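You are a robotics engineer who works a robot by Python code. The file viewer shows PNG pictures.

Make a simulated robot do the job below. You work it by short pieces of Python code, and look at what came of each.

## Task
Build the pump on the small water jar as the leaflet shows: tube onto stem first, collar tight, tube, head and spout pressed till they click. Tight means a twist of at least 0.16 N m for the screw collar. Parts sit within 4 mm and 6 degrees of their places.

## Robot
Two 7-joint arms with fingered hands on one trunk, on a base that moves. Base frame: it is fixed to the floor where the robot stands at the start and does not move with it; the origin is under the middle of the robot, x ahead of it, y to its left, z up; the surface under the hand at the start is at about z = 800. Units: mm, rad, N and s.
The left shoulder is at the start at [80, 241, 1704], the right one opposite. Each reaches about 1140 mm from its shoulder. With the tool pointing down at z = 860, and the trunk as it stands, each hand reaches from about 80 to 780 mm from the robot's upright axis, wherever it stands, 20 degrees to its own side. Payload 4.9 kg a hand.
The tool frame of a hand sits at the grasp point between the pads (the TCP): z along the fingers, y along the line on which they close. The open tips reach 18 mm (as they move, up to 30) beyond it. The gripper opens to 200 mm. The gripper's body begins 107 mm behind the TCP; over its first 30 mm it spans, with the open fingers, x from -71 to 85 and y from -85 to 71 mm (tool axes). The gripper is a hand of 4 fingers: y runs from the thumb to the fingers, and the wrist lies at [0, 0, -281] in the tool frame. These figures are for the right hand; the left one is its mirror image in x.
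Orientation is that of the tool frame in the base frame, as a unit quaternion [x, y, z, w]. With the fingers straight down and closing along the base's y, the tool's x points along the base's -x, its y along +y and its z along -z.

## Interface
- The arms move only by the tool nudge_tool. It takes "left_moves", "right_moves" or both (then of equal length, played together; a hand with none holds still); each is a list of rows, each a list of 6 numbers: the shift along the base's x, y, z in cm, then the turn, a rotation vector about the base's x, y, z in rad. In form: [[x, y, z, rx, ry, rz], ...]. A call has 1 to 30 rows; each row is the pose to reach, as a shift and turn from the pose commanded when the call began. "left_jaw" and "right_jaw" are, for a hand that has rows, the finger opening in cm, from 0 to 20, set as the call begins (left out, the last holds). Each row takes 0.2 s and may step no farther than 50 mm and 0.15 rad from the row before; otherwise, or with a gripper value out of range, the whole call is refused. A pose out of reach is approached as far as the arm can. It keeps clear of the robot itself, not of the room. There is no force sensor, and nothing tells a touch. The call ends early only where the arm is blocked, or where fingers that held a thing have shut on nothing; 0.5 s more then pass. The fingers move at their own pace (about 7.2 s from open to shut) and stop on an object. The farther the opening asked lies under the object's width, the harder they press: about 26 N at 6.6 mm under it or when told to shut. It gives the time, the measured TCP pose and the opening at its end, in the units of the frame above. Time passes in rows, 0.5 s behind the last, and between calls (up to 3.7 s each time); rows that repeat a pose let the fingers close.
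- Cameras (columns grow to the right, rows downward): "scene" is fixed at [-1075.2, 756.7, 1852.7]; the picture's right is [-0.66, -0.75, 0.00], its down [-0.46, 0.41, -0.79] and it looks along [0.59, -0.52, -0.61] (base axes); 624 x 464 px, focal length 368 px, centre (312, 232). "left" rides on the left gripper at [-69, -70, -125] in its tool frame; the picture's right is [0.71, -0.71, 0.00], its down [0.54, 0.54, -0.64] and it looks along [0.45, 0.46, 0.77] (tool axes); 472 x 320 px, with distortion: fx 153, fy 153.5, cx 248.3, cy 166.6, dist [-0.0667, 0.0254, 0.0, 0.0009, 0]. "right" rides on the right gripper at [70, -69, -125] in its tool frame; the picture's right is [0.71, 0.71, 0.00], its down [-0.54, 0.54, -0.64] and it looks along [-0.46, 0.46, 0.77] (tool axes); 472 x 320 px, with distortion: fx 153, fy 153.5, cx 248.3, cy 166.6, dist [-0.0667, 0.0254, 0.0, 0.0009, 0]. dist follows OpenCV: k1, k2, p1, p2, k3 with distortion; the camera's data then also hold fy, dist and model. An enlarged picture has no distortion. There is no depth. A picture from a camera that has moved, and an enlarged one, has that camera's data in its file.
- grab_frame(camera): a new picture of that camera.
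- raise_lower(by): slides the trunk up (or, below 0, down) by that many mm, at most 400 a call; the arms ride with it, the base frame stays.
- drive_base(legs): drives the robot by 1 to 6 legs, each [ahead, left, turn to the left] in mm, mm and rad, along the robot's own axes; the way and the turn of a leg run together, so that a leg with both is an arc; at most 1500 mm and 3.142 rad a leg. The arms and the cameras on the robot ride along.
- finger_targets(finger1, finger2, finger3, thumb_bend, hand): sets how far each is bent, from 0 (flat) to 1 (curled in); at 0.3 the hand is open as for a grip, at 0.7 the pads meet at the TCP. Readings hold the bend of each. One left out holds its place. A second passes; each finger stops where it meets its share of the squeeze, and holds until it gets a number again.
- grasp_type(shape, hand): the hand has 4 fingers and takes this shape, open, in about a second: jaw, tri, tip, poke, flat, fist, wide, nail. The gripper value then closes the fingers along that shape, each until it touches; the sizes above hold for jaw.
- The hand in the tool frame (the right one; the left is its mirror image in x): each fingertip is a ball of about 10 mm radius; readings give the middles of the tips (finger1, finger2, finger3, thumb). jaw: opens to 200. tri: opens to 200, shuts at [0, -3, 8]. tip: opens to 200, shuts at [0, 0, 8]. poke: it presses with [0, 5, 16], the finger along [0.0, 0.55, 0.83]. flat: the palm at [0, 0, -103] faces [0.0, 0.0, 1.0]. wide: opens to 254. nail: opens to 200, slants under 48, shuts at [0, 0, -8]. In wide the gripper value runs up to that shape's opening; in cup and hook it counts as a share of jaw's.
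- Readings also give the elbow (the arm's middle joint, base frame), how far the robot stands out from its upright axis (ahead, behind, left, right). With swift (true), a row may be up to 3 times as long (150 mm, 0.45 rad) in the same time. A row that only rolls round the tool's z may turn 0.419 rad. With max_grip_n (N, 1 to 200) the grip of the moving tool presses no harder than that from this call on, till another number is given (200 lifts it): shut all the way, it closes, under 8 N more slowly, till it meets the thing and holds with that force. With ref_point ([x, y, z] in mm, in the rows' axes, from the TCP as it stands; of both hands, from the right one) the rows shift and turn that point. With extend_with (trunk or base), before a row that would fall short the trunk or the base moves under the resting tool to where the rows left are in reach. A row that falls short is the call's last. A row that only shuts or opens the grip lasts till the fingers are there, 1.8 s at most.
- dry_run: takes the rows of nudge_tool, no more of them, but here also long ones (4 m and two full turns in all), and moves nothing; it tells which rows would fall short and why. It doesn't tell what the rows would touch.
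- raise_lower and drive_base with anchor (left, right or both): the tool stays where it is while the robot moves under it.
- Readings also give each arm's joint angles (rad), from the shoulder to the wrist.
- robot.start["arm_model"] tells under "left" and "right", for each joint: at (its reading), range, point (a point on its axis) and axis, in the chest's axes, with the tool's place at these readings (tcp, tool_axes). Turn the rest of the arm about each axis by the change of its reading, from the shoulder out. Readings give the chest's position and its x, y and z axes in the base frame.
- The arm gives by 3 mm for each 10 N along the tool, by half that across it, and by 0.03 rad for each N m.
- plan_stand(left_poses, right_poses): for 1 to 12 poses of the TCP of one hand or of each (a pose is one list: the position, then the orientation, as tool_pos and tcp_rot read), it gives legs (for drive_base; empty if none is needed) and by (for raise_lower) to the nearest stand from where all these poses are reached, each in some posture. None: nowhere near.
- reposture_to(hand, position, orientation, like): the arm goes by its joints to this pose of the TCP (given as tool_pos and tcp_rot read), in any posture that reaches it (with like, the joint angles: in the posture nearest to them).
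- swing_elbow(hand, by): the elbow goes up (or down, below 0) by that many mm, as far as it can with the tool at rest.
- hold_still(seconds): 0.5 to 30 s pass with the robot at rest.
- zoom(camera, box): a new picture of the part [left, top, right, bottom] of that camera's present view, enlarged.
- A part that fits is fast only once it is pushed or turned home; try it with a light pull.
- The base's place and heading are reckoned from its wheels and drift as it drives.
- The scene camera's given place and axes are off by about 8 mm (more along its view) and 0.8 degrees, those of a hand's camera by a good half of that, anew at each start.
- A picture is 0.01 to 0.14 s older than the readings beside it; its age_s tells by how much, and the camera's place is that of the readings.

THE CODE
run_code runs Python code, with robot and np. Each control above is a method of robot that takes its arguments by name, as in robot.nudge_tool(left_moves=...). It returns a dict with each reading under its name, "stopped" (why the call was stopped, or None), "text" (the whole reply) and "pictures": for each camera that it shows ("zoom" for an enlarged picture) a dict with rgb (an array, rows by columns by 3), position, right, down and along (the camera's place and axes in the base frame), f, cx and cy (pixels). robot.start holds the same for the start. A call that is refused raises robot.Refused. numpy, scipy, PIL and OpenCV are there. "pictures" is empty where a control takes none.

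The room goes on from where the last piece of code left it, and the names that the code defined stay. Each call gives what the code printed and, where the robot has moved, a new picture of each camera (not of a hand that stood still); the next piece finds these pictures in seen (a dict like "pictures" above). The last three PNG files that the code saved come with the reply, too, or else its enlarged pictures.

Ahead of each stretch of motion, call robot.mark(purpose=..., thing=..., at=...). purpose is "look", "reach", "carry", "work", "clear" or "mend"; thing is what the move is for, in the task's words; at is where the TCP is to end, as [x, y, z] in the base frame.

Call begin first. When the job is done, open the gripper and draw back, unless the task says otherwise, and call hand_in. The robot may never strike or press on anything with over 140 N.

Request:
begin()

```text
The code runs in /workdir/runs/start0.
time_s: 0.0
left_tool_pos: [665.3, 460.1, 1124.1]
left_tcp_rot: [0.0, 1.0, -0.002, -0.001]
left_opening: 199.9
left_shape: jaw
left_bend: [0.3, 0.3, 0.3, 0.3]
left_fingertips: [[-110.4, 0.4, 7.2], [0.7, 109.6, 8.3], [110.1, -0.2, 7.8], [-0.3, -110.0, 8.2]]
left_joint angles: [0.288, 0.41, 0.098, 1.496, -0.04, -1.902, 1.18]
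left_elbow: [287.6, 306.6, 1308.3]
right_tool_pos: [583.1, -67.5, 1132.1]
right_tcp_rot: [0.0, 1.0, 0.0, -0.001]
right_opening: 199.7
right_shape: jaw
right_bend: [0.3, 0.3, 0.3, 0.3]
right_fingertips: [[108.9, -0.5, 7.1], [0.0, 108.3, 7.7], [-108.8, -0.1, 8.3], [0.1, -110.8, 8.1]]
right_joint angles: [-0.164, 0.22, -0.195, 1.796, 0.045, -2.007, -1.196]
right_elbow: [213.2, -209.1, 1275.2]
trunk travel left (down, up): [-722.0, 118.0]
robot x, y, heading: [-3.9, -4.7, 0.0]
stands out: [786.0, 300.0, 580.0, 329.0]
chest position: [8.0, 2.7, 1704.7]
chest axes: [[1.0, 0.0, -0.0039], [0.0, 1.0, -0.0011], [0.0039, 0.0011, 1.0]]
at 0 s; pictures: scene, right, left
```

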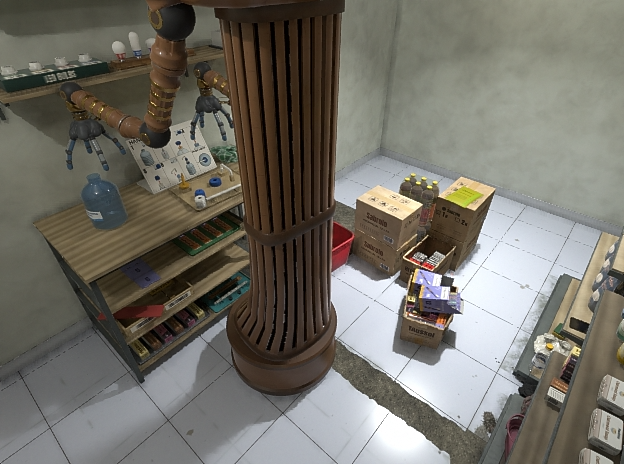

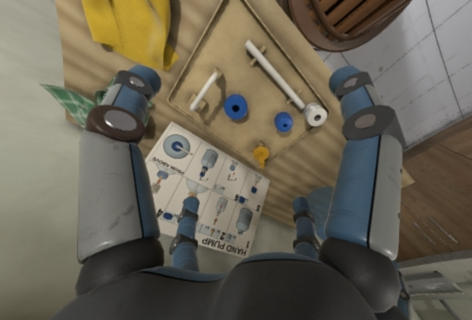

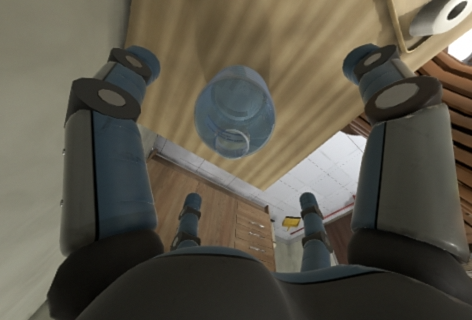

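```python
from PIL import Image
import cv2
def save(p,name,scale=1):
    im=Image.fromarray(p['rgb'] if isinstance(p,dict) else p)
    if scale!=1: im=im.resize((int(im.width*scale),int(im.height*scale)),Image.LANCZOS)
    im.save(name)
print(robot.start.keys())
for k,p in robot.start['pictures'].items():
    print(k,{a:b for a,b in p.items() if a!='rgb'})
print(robot.start['arm_model'])
z=robot.zoom(camera='right',box=[140,115,280,265]);p=z['pictures']['zoom'];print({a:b for a,b in p.items() if a!='rgb'},p['rgb'].shape)
save(np.ascontiguousarray(p['rgb'][::-1,::-1]),'a.png')
z=robot.zoom(camera='scene',box=[120,110,250,215]);save(z['pictures']['zoom'],'b.png')
z=robot.zoom(camera='right',box=[170,20,340,175]);save(z['pictures']['zoom'],'c.png')
```

```text
dict_keys(['stopped', 'text', 'time_s', 'left_tool_pos', 'left_tcp_rot', 'left_opening', 'left_shape', 'left_bend', 'left_fingertips', 'left_joint angles', 'left_elbow', 'right_tool_pos', 'right_tcp_rot', 'right_opening', 'right_shape', 'right_bend', 'right_fingertips', 'right_joint angles', 'right_elbow', 'trunk travel left (down, up)', 'robot x, y, heading', 'stands out', 'chest position', 'chest axes', 'pictures', 'arm_model'])
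scene {'position': array([-1075.2,   756.7,  1852.7]), 'right': array([-0.6639, -0.7479,  0.    ]), 'down': array([-0.458 ,  0.4065, -0.7906]), 'along': array([ 0.5912, -0.5248, -0.6124]), 'f': 368.3, 'cx': 312.0, 'cy': 232.0, 'age_s': 0.078}
right {'position': array([ 515. , -137.1, 1256.4]), 'right': array([-0.7072,  0.707 , -0.001 ]), 'down': array([0.542 , 0.543 , 0.6414]), 'along': array([ 0.4541,  0.4531, -0.7671]), 'f': 153.0, 'cx': 248.3, 'cy': 166.6, 'fy': 153.5, 'dist': array([-0.0667,  0.0254,  0.    ,  0.0009,  0.    ]), 'model': 'radial', 'age_s': 0.094}
left {'position': array([ 735.4,  390.2, 1247.9]), 'right': array([-0.7066, -0.7076,  0.0009]), 'down': array([-0.5413,  0.5414,  0.6432]), 'along': array([-0.4557,  0.454 , -0.7656]), 'f': 153.0, 'cx': 248.3, 'cy': 166.6, 'fy': 153.5, 'dist': array([-0.0667,  0.0254,  0.    ,  0.0009,  0.    ]), 'model': 'radial', 'age_s': 0.093}
{'left': {'at': [0.2878, 0.41085, 0.09721, 1.49662, -0.03997, -1.90258, 1.18072], 'range': [[-1.8675, 1.8675], [-1.15192, 2.16421], [-2.56563, 2.56563], [0.03491, 2.56563], [-2.86234, 2.86234], [-2.00713, 2.00713], [-3.00197, 3.00197]], 'point': [[72.9, 238.9, 111.0], [73.3, 239.1, 0.7], [125.2, 254.4, -122.1], [281.2, 304.8, -391.9], [409.8, 355.9, -387.1], [654.6, 456.7, -293.8], [655.1, 456.8, -363.8]], 'axis': [[-0.0039, -0.0011, 1.0], [0.2839, -0.9589, 0.0001], [-0.3866, -0.1144, 0.9151], [0.3677, -0.9291, 0.0392], [-0.8721, -0.3592, -0.3323], [0.3803, -0.9249, 0.0015], [-0.007, -0.0012, 1.0]], 'slides': [False, False, False, False, False, False, False], 'tcp': [656.5, 457.0, -574.5], 'tool_axes': [[-1.0, 0.0, -0.007], [0.0, 1.0, 0.0012], [0.007, 0.0012, -1.0]]}, 'right': {'at': [-0.16371, 0.21921, -0.19583, 1.79559, 0.04573, -2.00765, -1.19625], 'range': [[-1.8675, 1.8675], [-1.15192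, 2.16421], [-2.56563, 2.56563], [0.03491, 2.56563], [-2.86234, 2.86234], [-2.00713, 2.00713], [-3.00197, 3.00197]], 'point': [[72.9, -242.9, 110.5], [73.3, -242.8, 0.2], [102.6, -237.9, -130.7], [208.7, -212.1, -426.9], [336.9, -163.7, -407.6], [572.8, -70.8, -287.1], [573.3, -70.7, -357.1]], 'axis': [[0.0039, 0.0011, -1.0], [0.1629, -0.9866, -0.0004], [0.2183, 0.0365, -0.9752], [0.3471, -0.9369, 0.0426], [0.8404, 0.3309, 0.4292], [0.3658, -0.9307, 0.0013], [0.0067, 0.0013, -1.0]], 'slides': [False, False, False, False, False, False, False], 'tcp': [574.7, -70.5, -567.8], 'tool_axes': [[-1.0, 0.0, -0.0067], [0.0, 1.0, 0.0013], [0.0067, 0.0013, -1.0]]}}
{'position': array([ 515. , -137.1, 1256.4]), 'right': array([-0.7072,  0.707 , -0.001 ]), 'down': array([0.542 , 0.543 , 0.6414]), 'along': array([ 0.4541,  0.4531, -0.7671]), 'f': 313.3, 'cx': 318.7, 'cy': 109.0, 'age_s': 0.094} (319, 472, 3)
at 0 s; pictures: a.png, b.png, c.png
```

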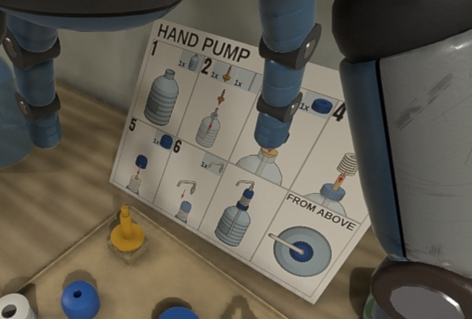

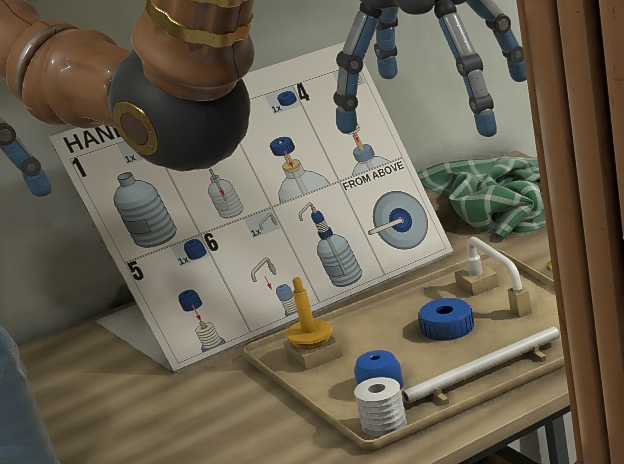

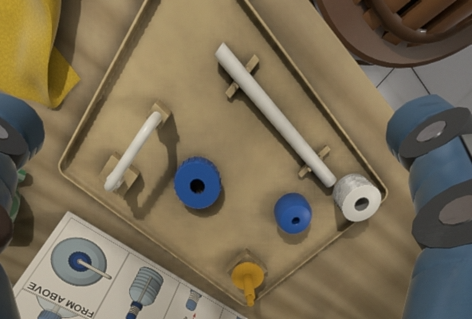

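```python
def zm(cam,box,name=None,flip=False,scale=1):
    p=robot.zoom(camera=cam,box=list(map(float,box)))['pictures']['zoom']
    if name:
        a=p['rgb']
        if flip: a=np.ascontiguousarray(a[::-1,::-1])
        save(a,name,scale)
    return p
a=zm('right',[195,180,275,240],'a.png',True,2)
b=zm('right',[140,150,220,225],'b.png',True,2)
c=zm('right',[165,130,275,200],'c.png',True,2)
```

```text
at 0 s; pictures: a.png, b.png, c.png
```

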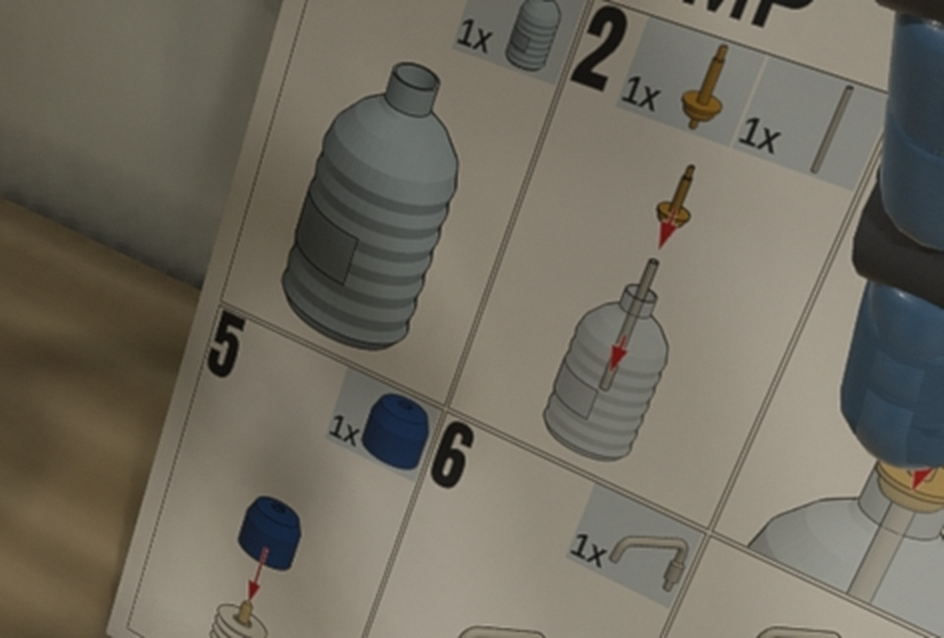

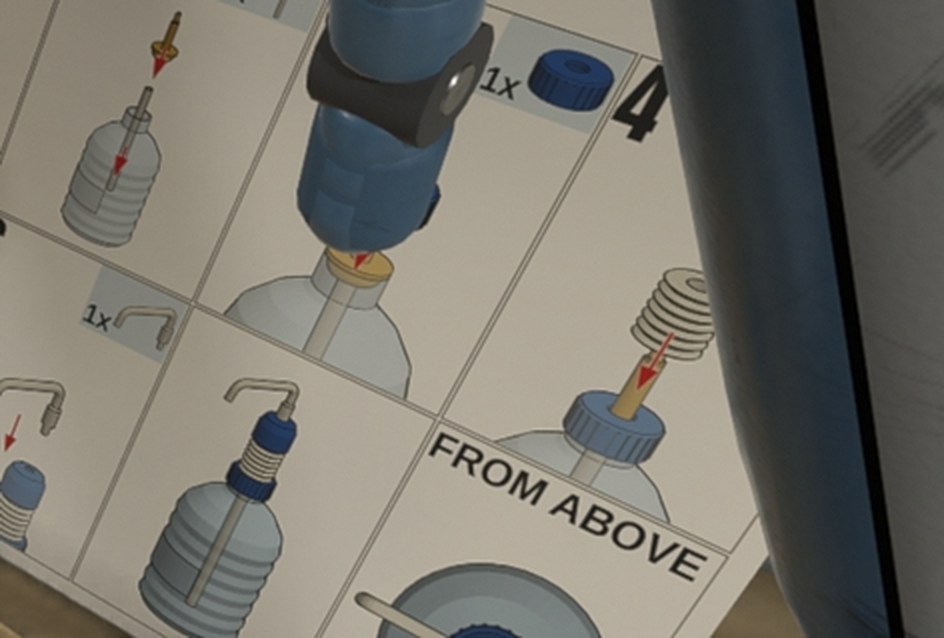

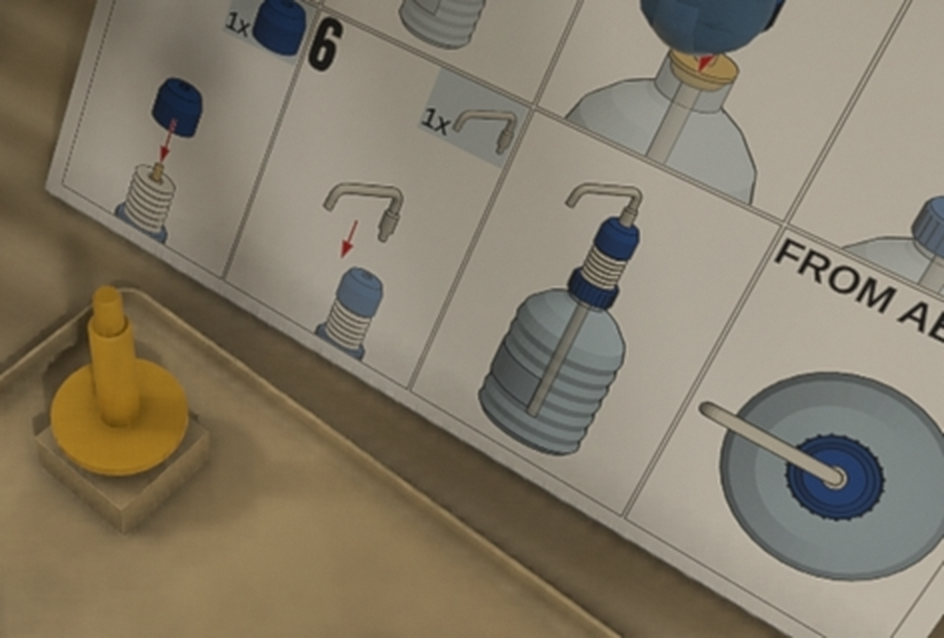

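```python
a=zm('scene',[135,118,219,182],'a.png',False,2)
b=zm('scene',[168,155,246,213],'b.png',False,2)
c=zm('scene',[60,165,150,232],'c.png',False,2)
```

```text
at 0 s; pictures: a.png, b.png, c.png
```

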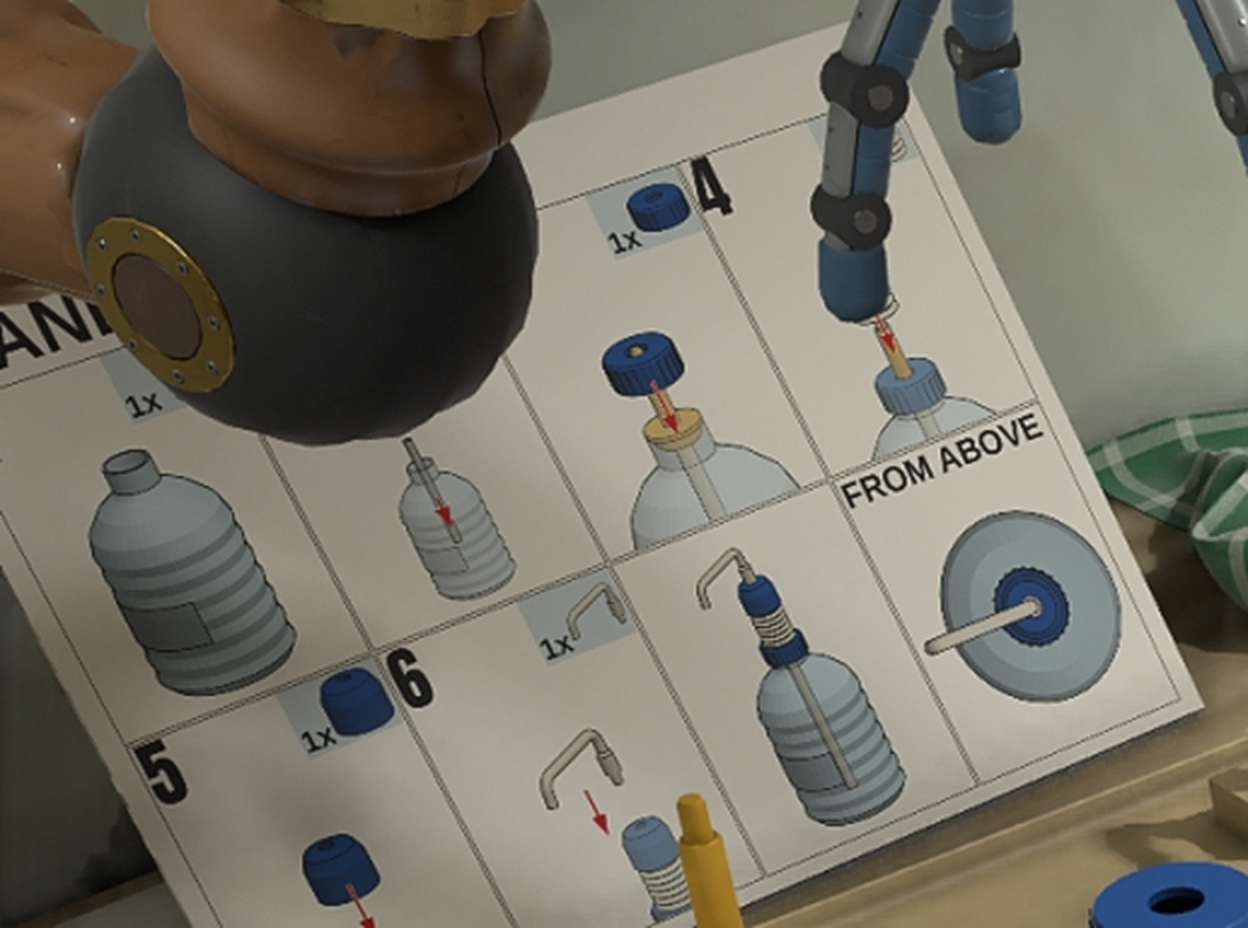

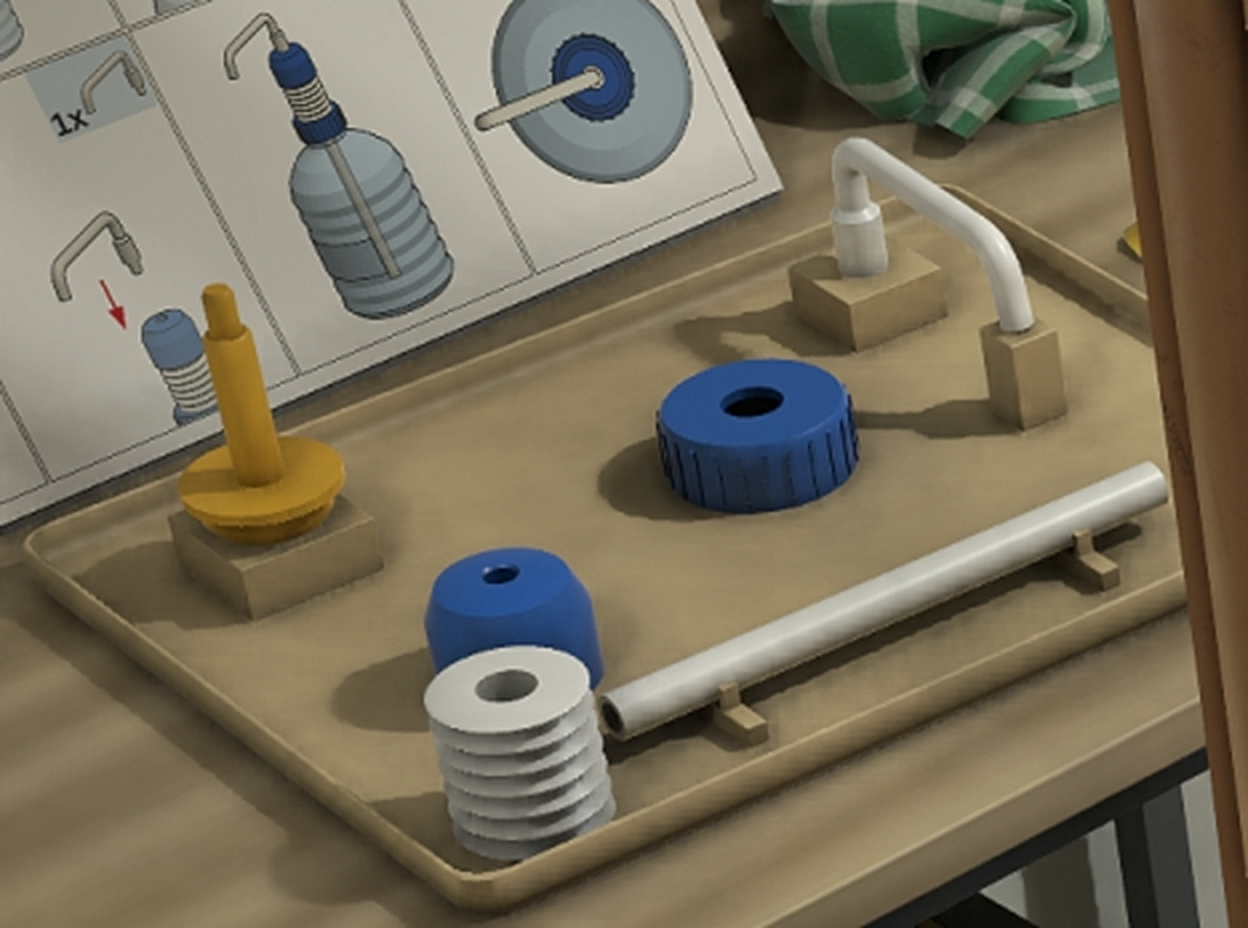

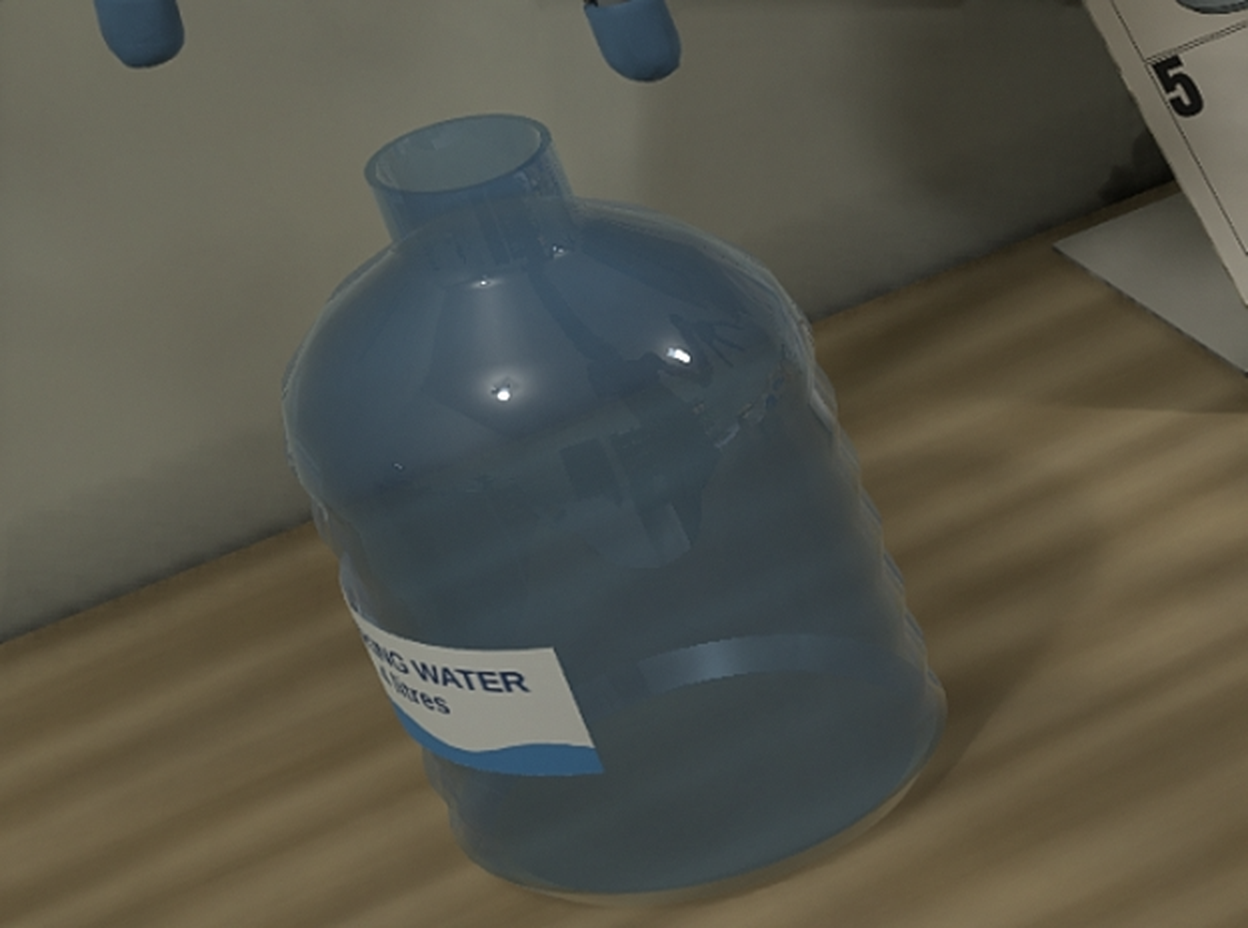

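```python
from scipy.spatial.transform import Rotation as Rot
from scipy.optimize import least_squares
np.set_printoptions(precision=2,suppress=True,linewidth=150)
def ray(p,u,v):
    if 'dist' in p:
        K=np.array([[p['f'],0,p['cx']],[0,p.get('fy',p['f']),p['cy']],[0,0,1.]])
        x,y=cv2.undistortPoints(np.array([[[u,v]]],float),K,np.array(p['dist'],float))[0,0]
    else:
        x=(u-p['cx'])/p['f'];y=(v-p['cy'])/p['f']
    d=p['right']*x+p['down']*y+p['along']
    return np.array(p['position'],float),d/np.linalg.norm(d)
def proj(p,P):
    P=np.atleast_2d(np.array(P,float))-p['position']
    c=np.stack([P@p['right'],P@p['down'],P@p['along']],1)
    if 'dist' in p:
        K=np.array([[p['f'],0,p['cx']],[0,p.get('fy',p['f']),p['cy']],[0,0,1.]])
        return cv2.projectPoints(c,np.zeros(3),np.zeros(3),K,np.array(p['dist'],float))[0][:,0]
    return np.stack([c[:,0]/c[:,2]*p['f']+p['cx'],c[:,1]/c[:,2]*p['f']+p['cy']],1)
def onz(p,u,v,z):
    o,d=ray(p,u,v);return o+d*(z-o[2])/d[2]
def tri(*obs):
    A=np.zeros((3,3));b=np.zeros(3);rs=[ray(*o) for o in obs]
    for o,d in rs:
        M=np.eye(3)-np.outer(d,d);A+=M;b+=M@o
    P=np.linalg.solve(A,b)
    return P,[round(float(np.linalg.norm(np.cross(P-o,d))),1) for o,d in rs]
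S_tray=b;S_jar=c;S_leaf=a
R_a=zm('right',[235,85,335,175],'a.png',False,2)
R_b=zm('right',[180,30,280,130],'b.png',False,2)
L_jar=zm('left',[185,60,285,165],'c.png',False,2)
for p in (S_tray,S_jar,R_a,R_b,L_jar): print(p['f'],p['cx'],p['cy'],p['rgb'].shape)
```

```text
2946.4 1152.0 616.0 (464, 624, 3)
2550.6 1745.6 464.0 (464, 624, 3)
527.6 105.1 289.3 (319, 472, 3)
461.7 294.3 429.3 (319, 472, 3)
449.6 277.0 323.5 (319, 472, 3)
at 0 s; pictures: a.png, b.png, c.png
```

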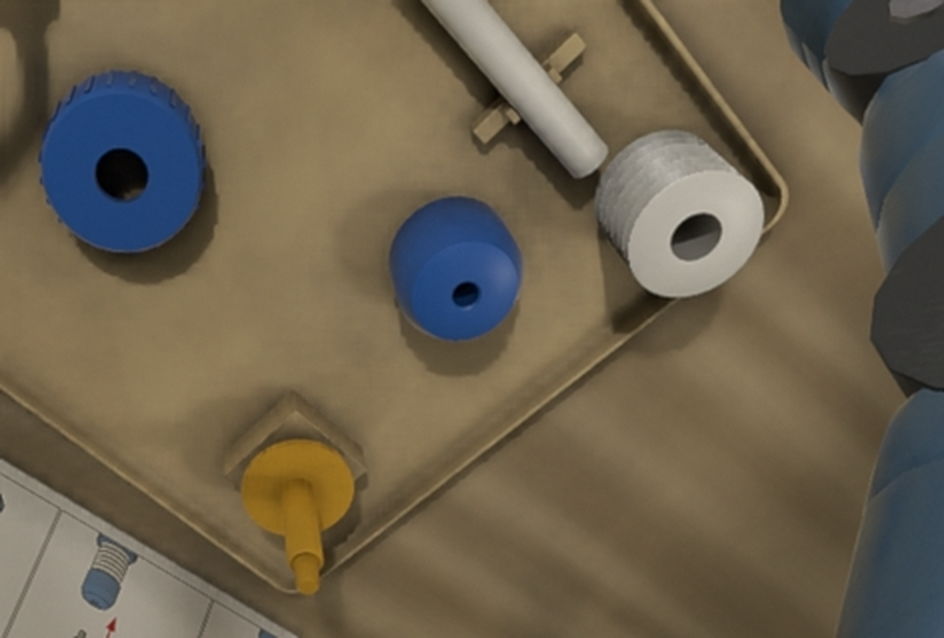

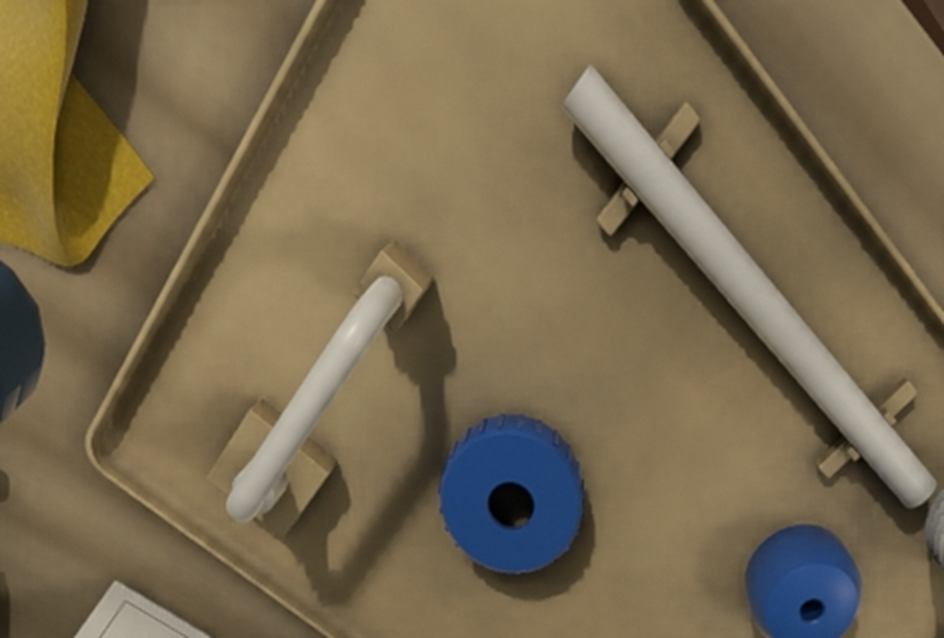

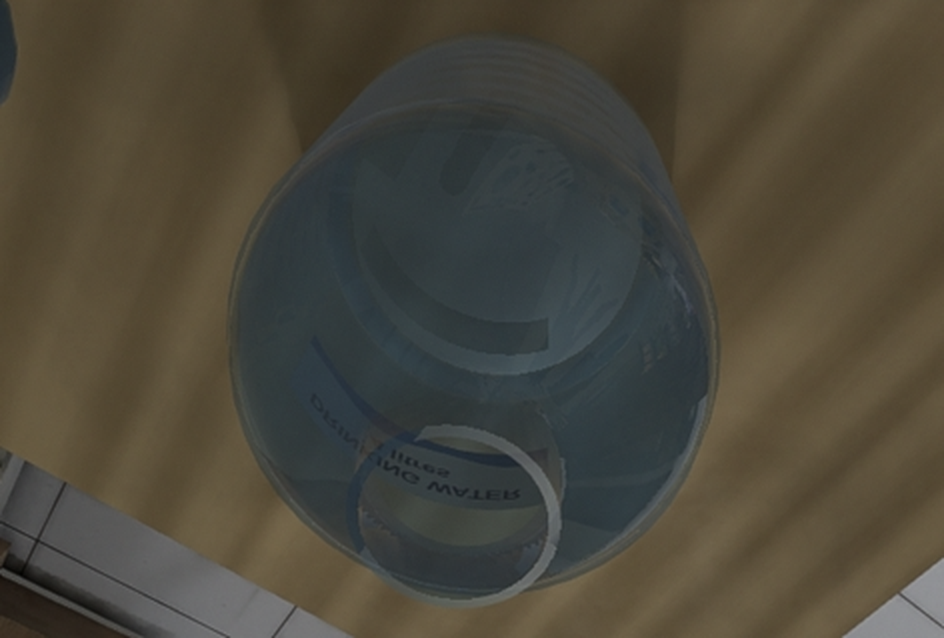

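```python
def T2(*obs): return tri(*[(p,u/2,v/2) for p,u,v in obs])
print('collar hole',T2((S_tray,753,402),(R_a,122,174)))
print('head hole',T2((S_tray,501,574),(R_a,466,294)))
print('bellows hole',T2((S_tray,506,686),(R_a,696,237)))
print('stem top',T2((S_tray,217,290),(R_a,308,584)))
print('stem flange',T2((S_tray,262,476),(R_a,298,489)))
print('tube +y end',T2((S_tray,612,717),(R_a,594,165)))
print('tube -y end',T2((S_tray,1156,482),(R_b,578,86)))
print('spout tip',T2((S_tray,1017,325),(R_b,386,293)))
print('spout bend',T2((S_tray,850,155),(R_b,242,505)))
print('tray corner',T2((S_tray,478,880),(R_a,785,195)))
print('tray corner2',T2((S_tray,30,540),(R_a,296,592)))
print('tray corner3',T2((S_tray,950,186),(R_b,90,448)))
print('jar mouth',T2((S_jar,458,155),(L_jar,454,517)))
p=zm('scene',[0,0,260,193],'a.png',False,2);S_sh=p
p=zm('scene',[0,140,260,333],'b.png',False,2);S_tb=p
p=zm('left',[380,0,472,62],'c.png',False,2);L_b=p
```

```text
collar hole (array([653.85, -50.42, 806.35]), [4.9, 4.9])
head hole (array([579.71,  85.55, 824.28]), [3.2, 3.2])
bellows hole (array([496.52, 125.39, 836.83]), [3.2, 3.2])
stem top (array([703.26, 113.53, 890.78]), [1.1, 1.1])
stem flange (array([702.73, 113.03, 818.53]), [2.0, 2.0])
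tube +y end (array([509.75,  87.23, 802.71]), [3.1, 3.1])
tube -y end (array([ 521.36, -134.34,  801.42]), [6.9, 6.9])
spout tip (array([ 623.94, -144.28,  816.27]), [7.0, 7.0])
spout bend (array([ 727.68, -140.67,  843.64]), [5.9, 5.9])
tray corner (array([458.63, 161.65, 797.26]), [4.8, 4.8])
tray corner2 (array([760.83, 178.18, 794.08]), [0.1, 0.1])
tray corner3 (array([ 784.99, -208.39,  785.61]), [6.0, 6.0])
jar mouth (array([ 663.34,  513.63, 1035.97]), [10.5, 10.5])
at 0 s; pictures: a.png, b.png, c.png
```

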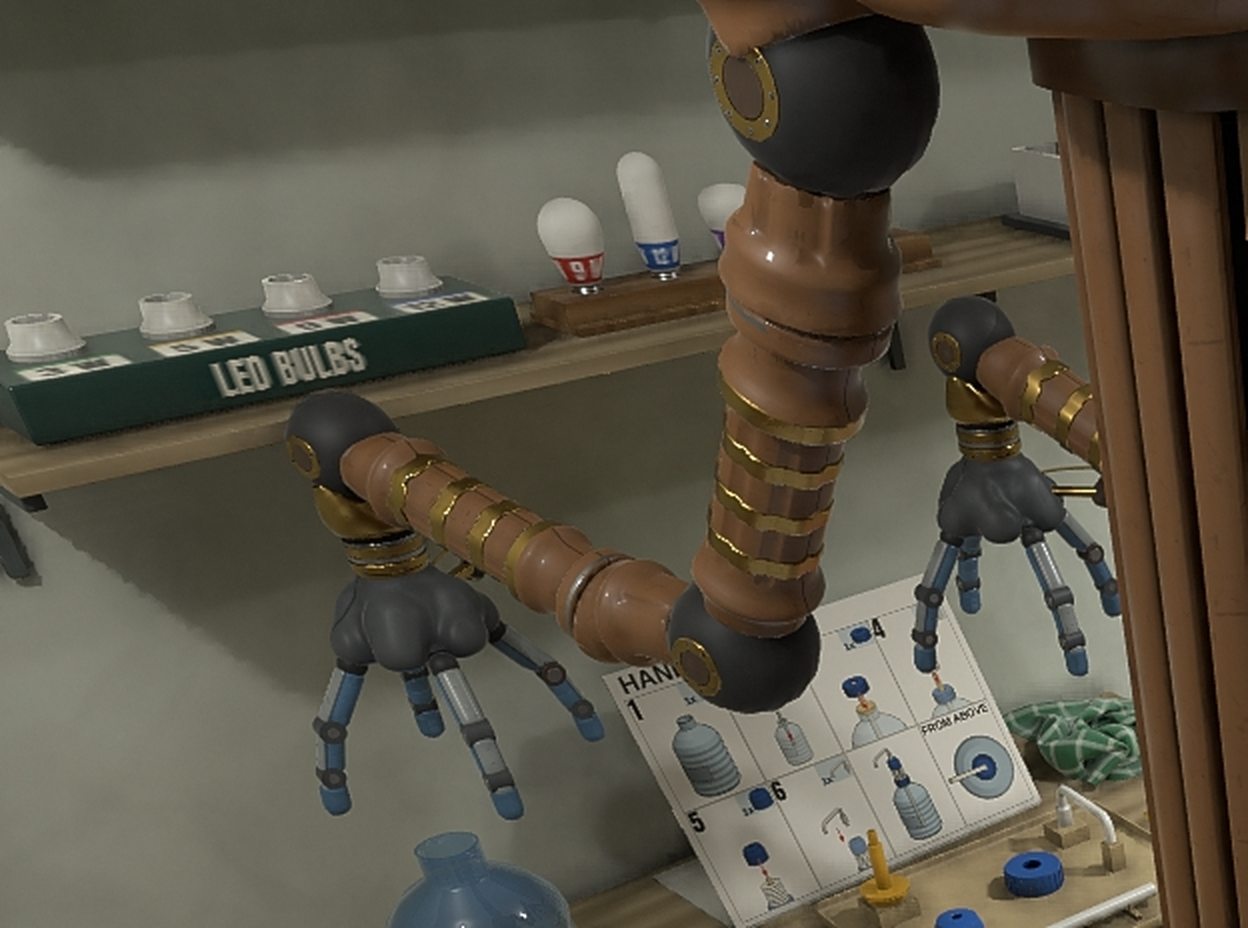

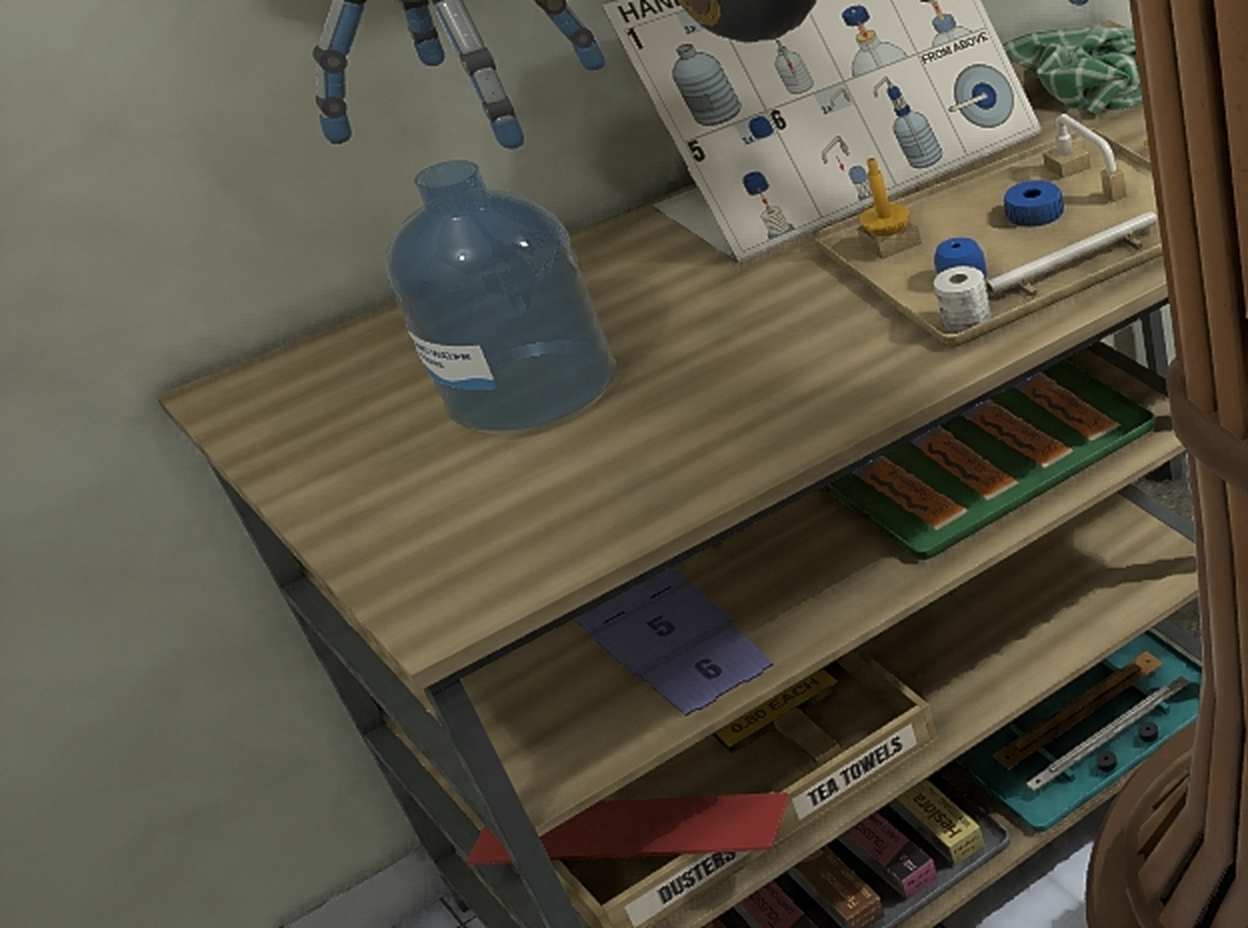

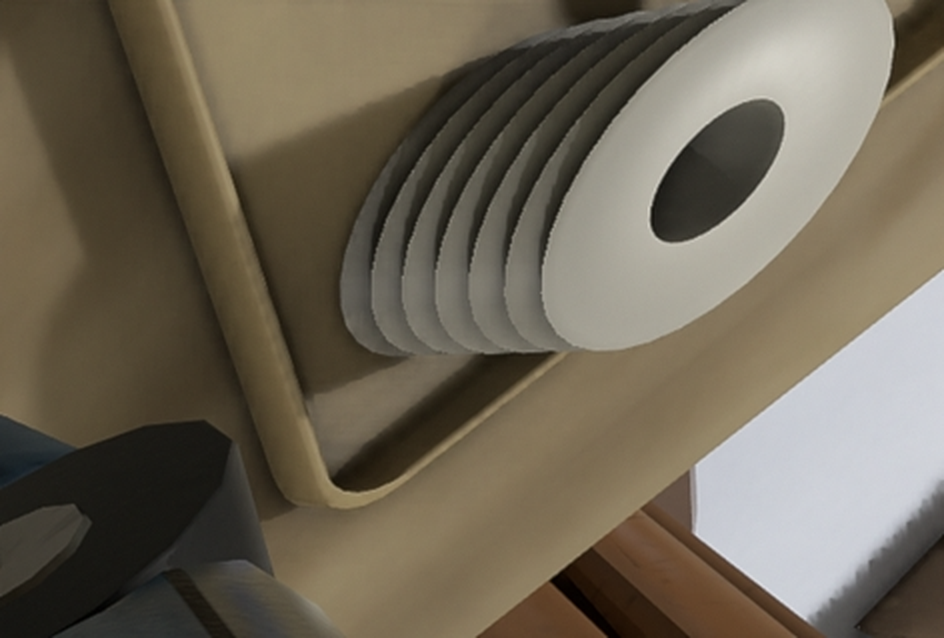

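```python
from PIL import ImageDraw
st=robot.start
def pose(r,h): return np.array(r[h+'_tool_pos'],float),Rot.from_quat(r[h+'_tcp_rot'])
def tips(r,h):
    p,R=pose(r,h);return p+R.apply(np.array(r[h+'_fingertips']))
def draw(p,pts,name,scale=2,lines=[],col='red'):
    im=Image.fromarray(p['rgb']);im=im.resize((im.width*scale,im.height*scale),Image.LANCZOS);d=ImageDraw.Draw(im)
    if len(pts):
        for u,v in proj(p,pts)*scale:
            d.line([u-5,v,u+5,v],fill=col);d.line([u,v-5,u,v+5],fill=col)
    for L in lines:
        d.line([tuple(x) for x in proj(p,L)*scale],fill='lime')
    im.save(name)
S_lf=zm('scene',[58,125,132,180]);draw(S_lf,tips(st,'left'),'a.png')
S_rf=zm('scene',[180,100,244,148]);draw(S_rf,tips(st,'right'),'b.png')
draw(st['pictures']['right'],tips(st,'right'),'c.png',3)
```

```text
at 0 s; pictures: a.png, b.png, c.png
```

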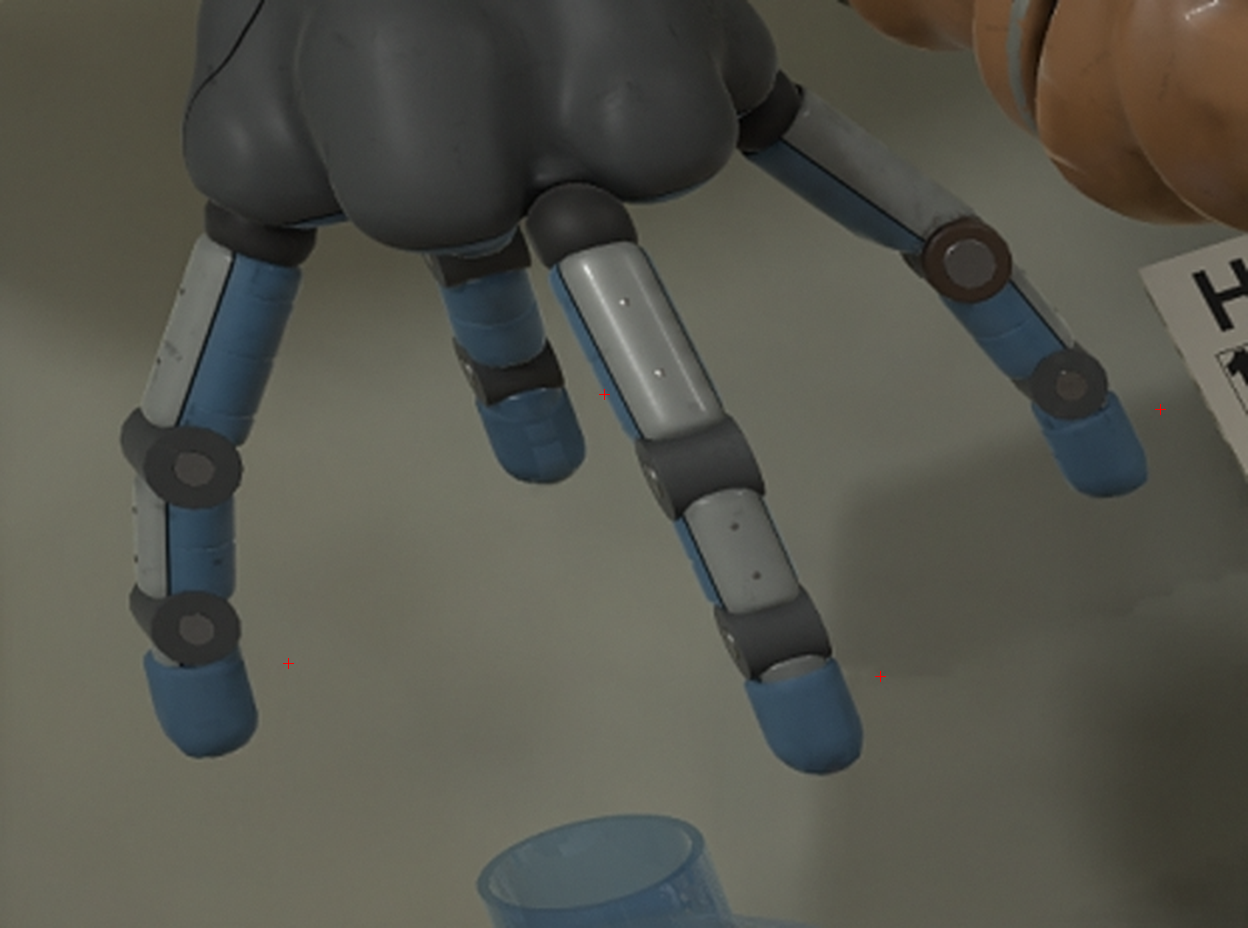

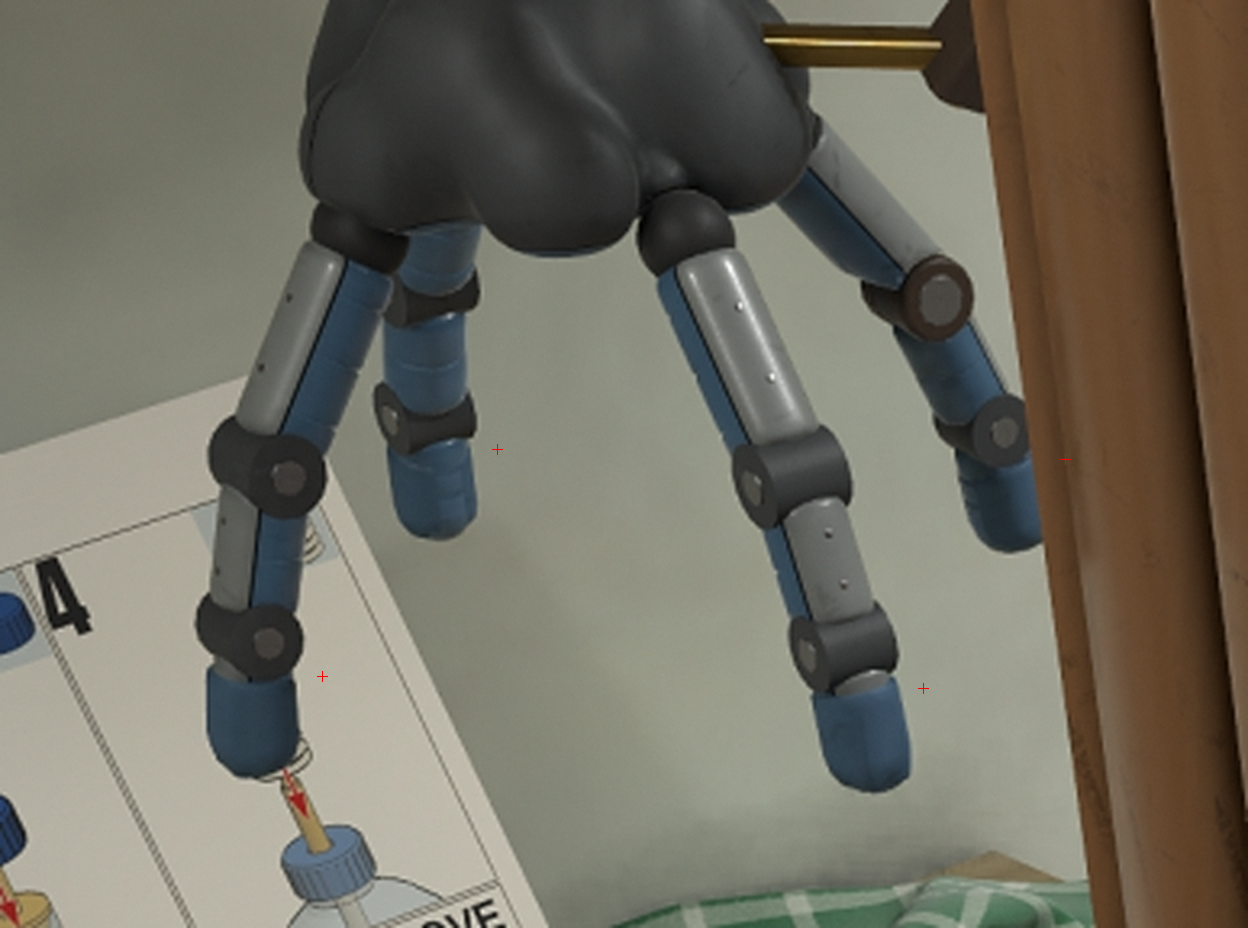

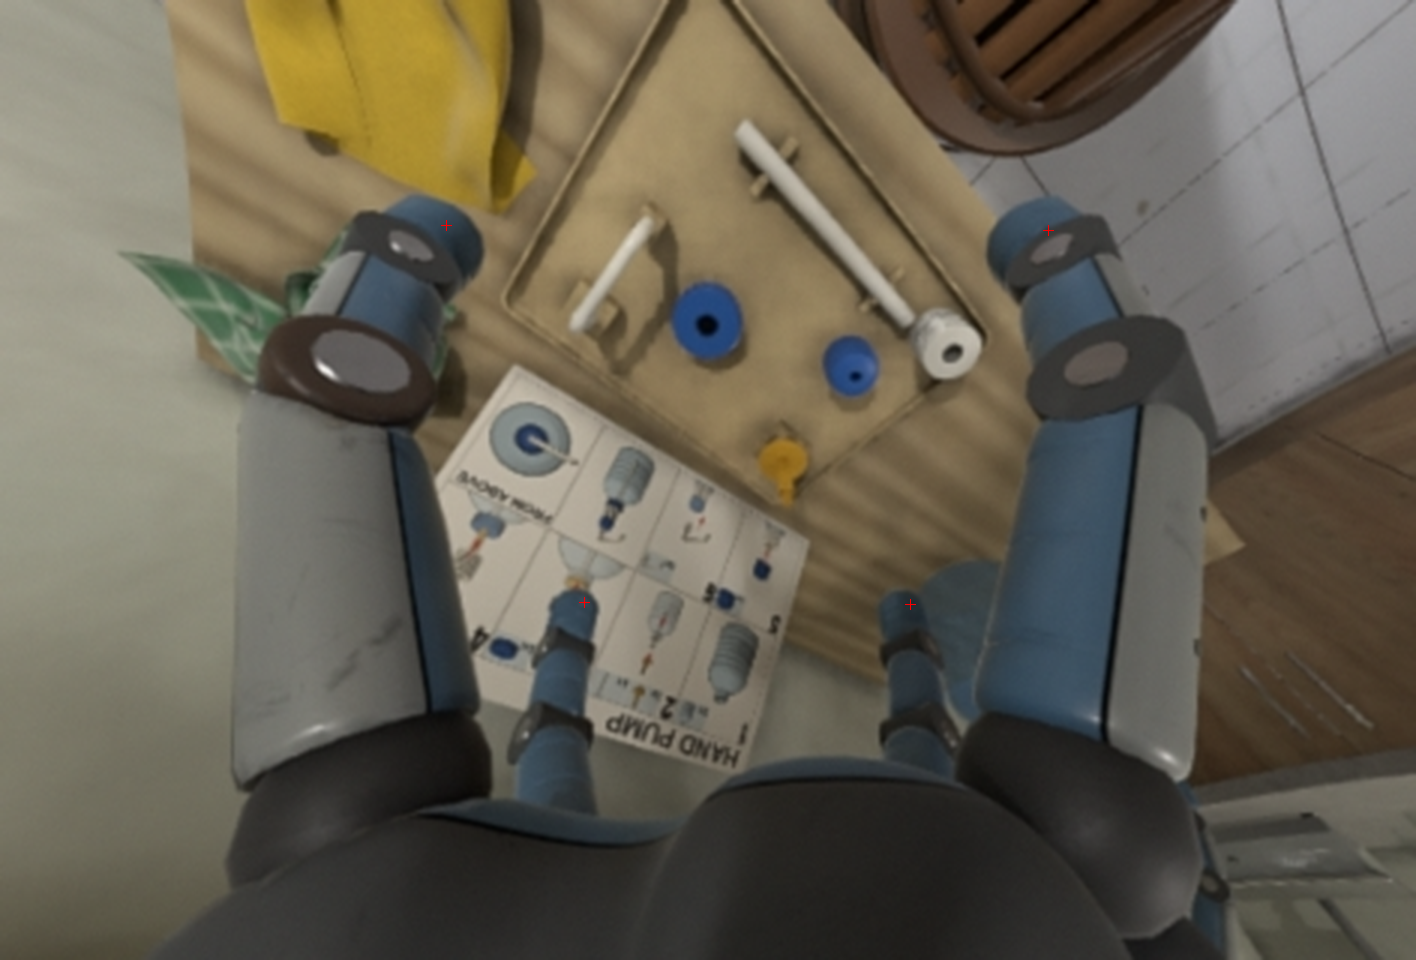

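```python
CAL={k:np.zeros(6) for k in ('scene','left','right')}
def Rn(p):
    M=np.stack([p['right'],p['down'],p['along']],1);U,_,V=np.linalg.svd(M);return U@V
def cor(p,cam,c=None):
    c=CAL[cam] if c is None else c
    R=Rn(p);q=dict(p);q['position']=p['position']+R@c[:3];R2=R@Rot.from_rotvec(c[3:]).as_matrix()
    q['right'],q['down'],q['along']=R2.T;return q
OBS=[]  # cam, pic, u,v (2x px), name, sigma px(2x)
KNOWN={}
def ob(cam,p,name,u,v,s=2.0,scale=2): OBS.append((cam,{k:x for k,x in p.items() if k!='rgb'},u/scale,v/scale,name,s/scale))
tl,tr=tips(st,'left'),tips(st,'right')
for i,(u,v) in enumerate([(540,445),(210,713),(816,732),(1106,458)]): ob('scene',S_lf,f'l0_{i}',u,v,5);KNOWN[f'l0_{i}']=(tl[i],1.0)
for i,(u,v) in enumerate([(868,750),(254,735),(436,503),(1005,513)]): ob('scene',S_rf,f'r0_{i}',u,v,5);KNOWN[f'r0_{i}']=(tr[i],1.0)
for i,(u,v,s) in enumerate([(1035,243,8),(903,612,4),(575,612,4),(435,240,8)]): ob('right',st['pictures']['right'],f'r0_{i}',u,v,s,3)
for n,s_,r_ in [('collar',(753,402),(R_a,122,174)),('head',(501,574),(R_a,466,294)),('bellows',(506,686),(R_a,696,237)),('stemtop',(217,290),(R_a,308,584)),('flange',(262,476),(R_a,298,489)),('tubeP',(612,717),(R_a,594,165)),('tubeM',(1156,482),(R_b,578,86)),('sptip',(1017,325),(R_b,386,293))]:
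    ob('scene',S_tray,n,*s_,3);ob('right',r_[0],n,*r_[1:],2)
ob('left',L_b,'bellows',718,170,4);ob('left',L_jar,'mouth',454,517,3);ob('scene',S_jar,'mouth',458,155,2)
Lf=zm('left',[160,170,340,260],'a.png',False,2)
Rf=zm('right',[160,170,340,260],'b.png',False,2)
draw(st['pictures']['left'],tips(st,'left'),'c.png',3)
```

```text
at 0 s; pictures: a.png, b.png, c.png
```

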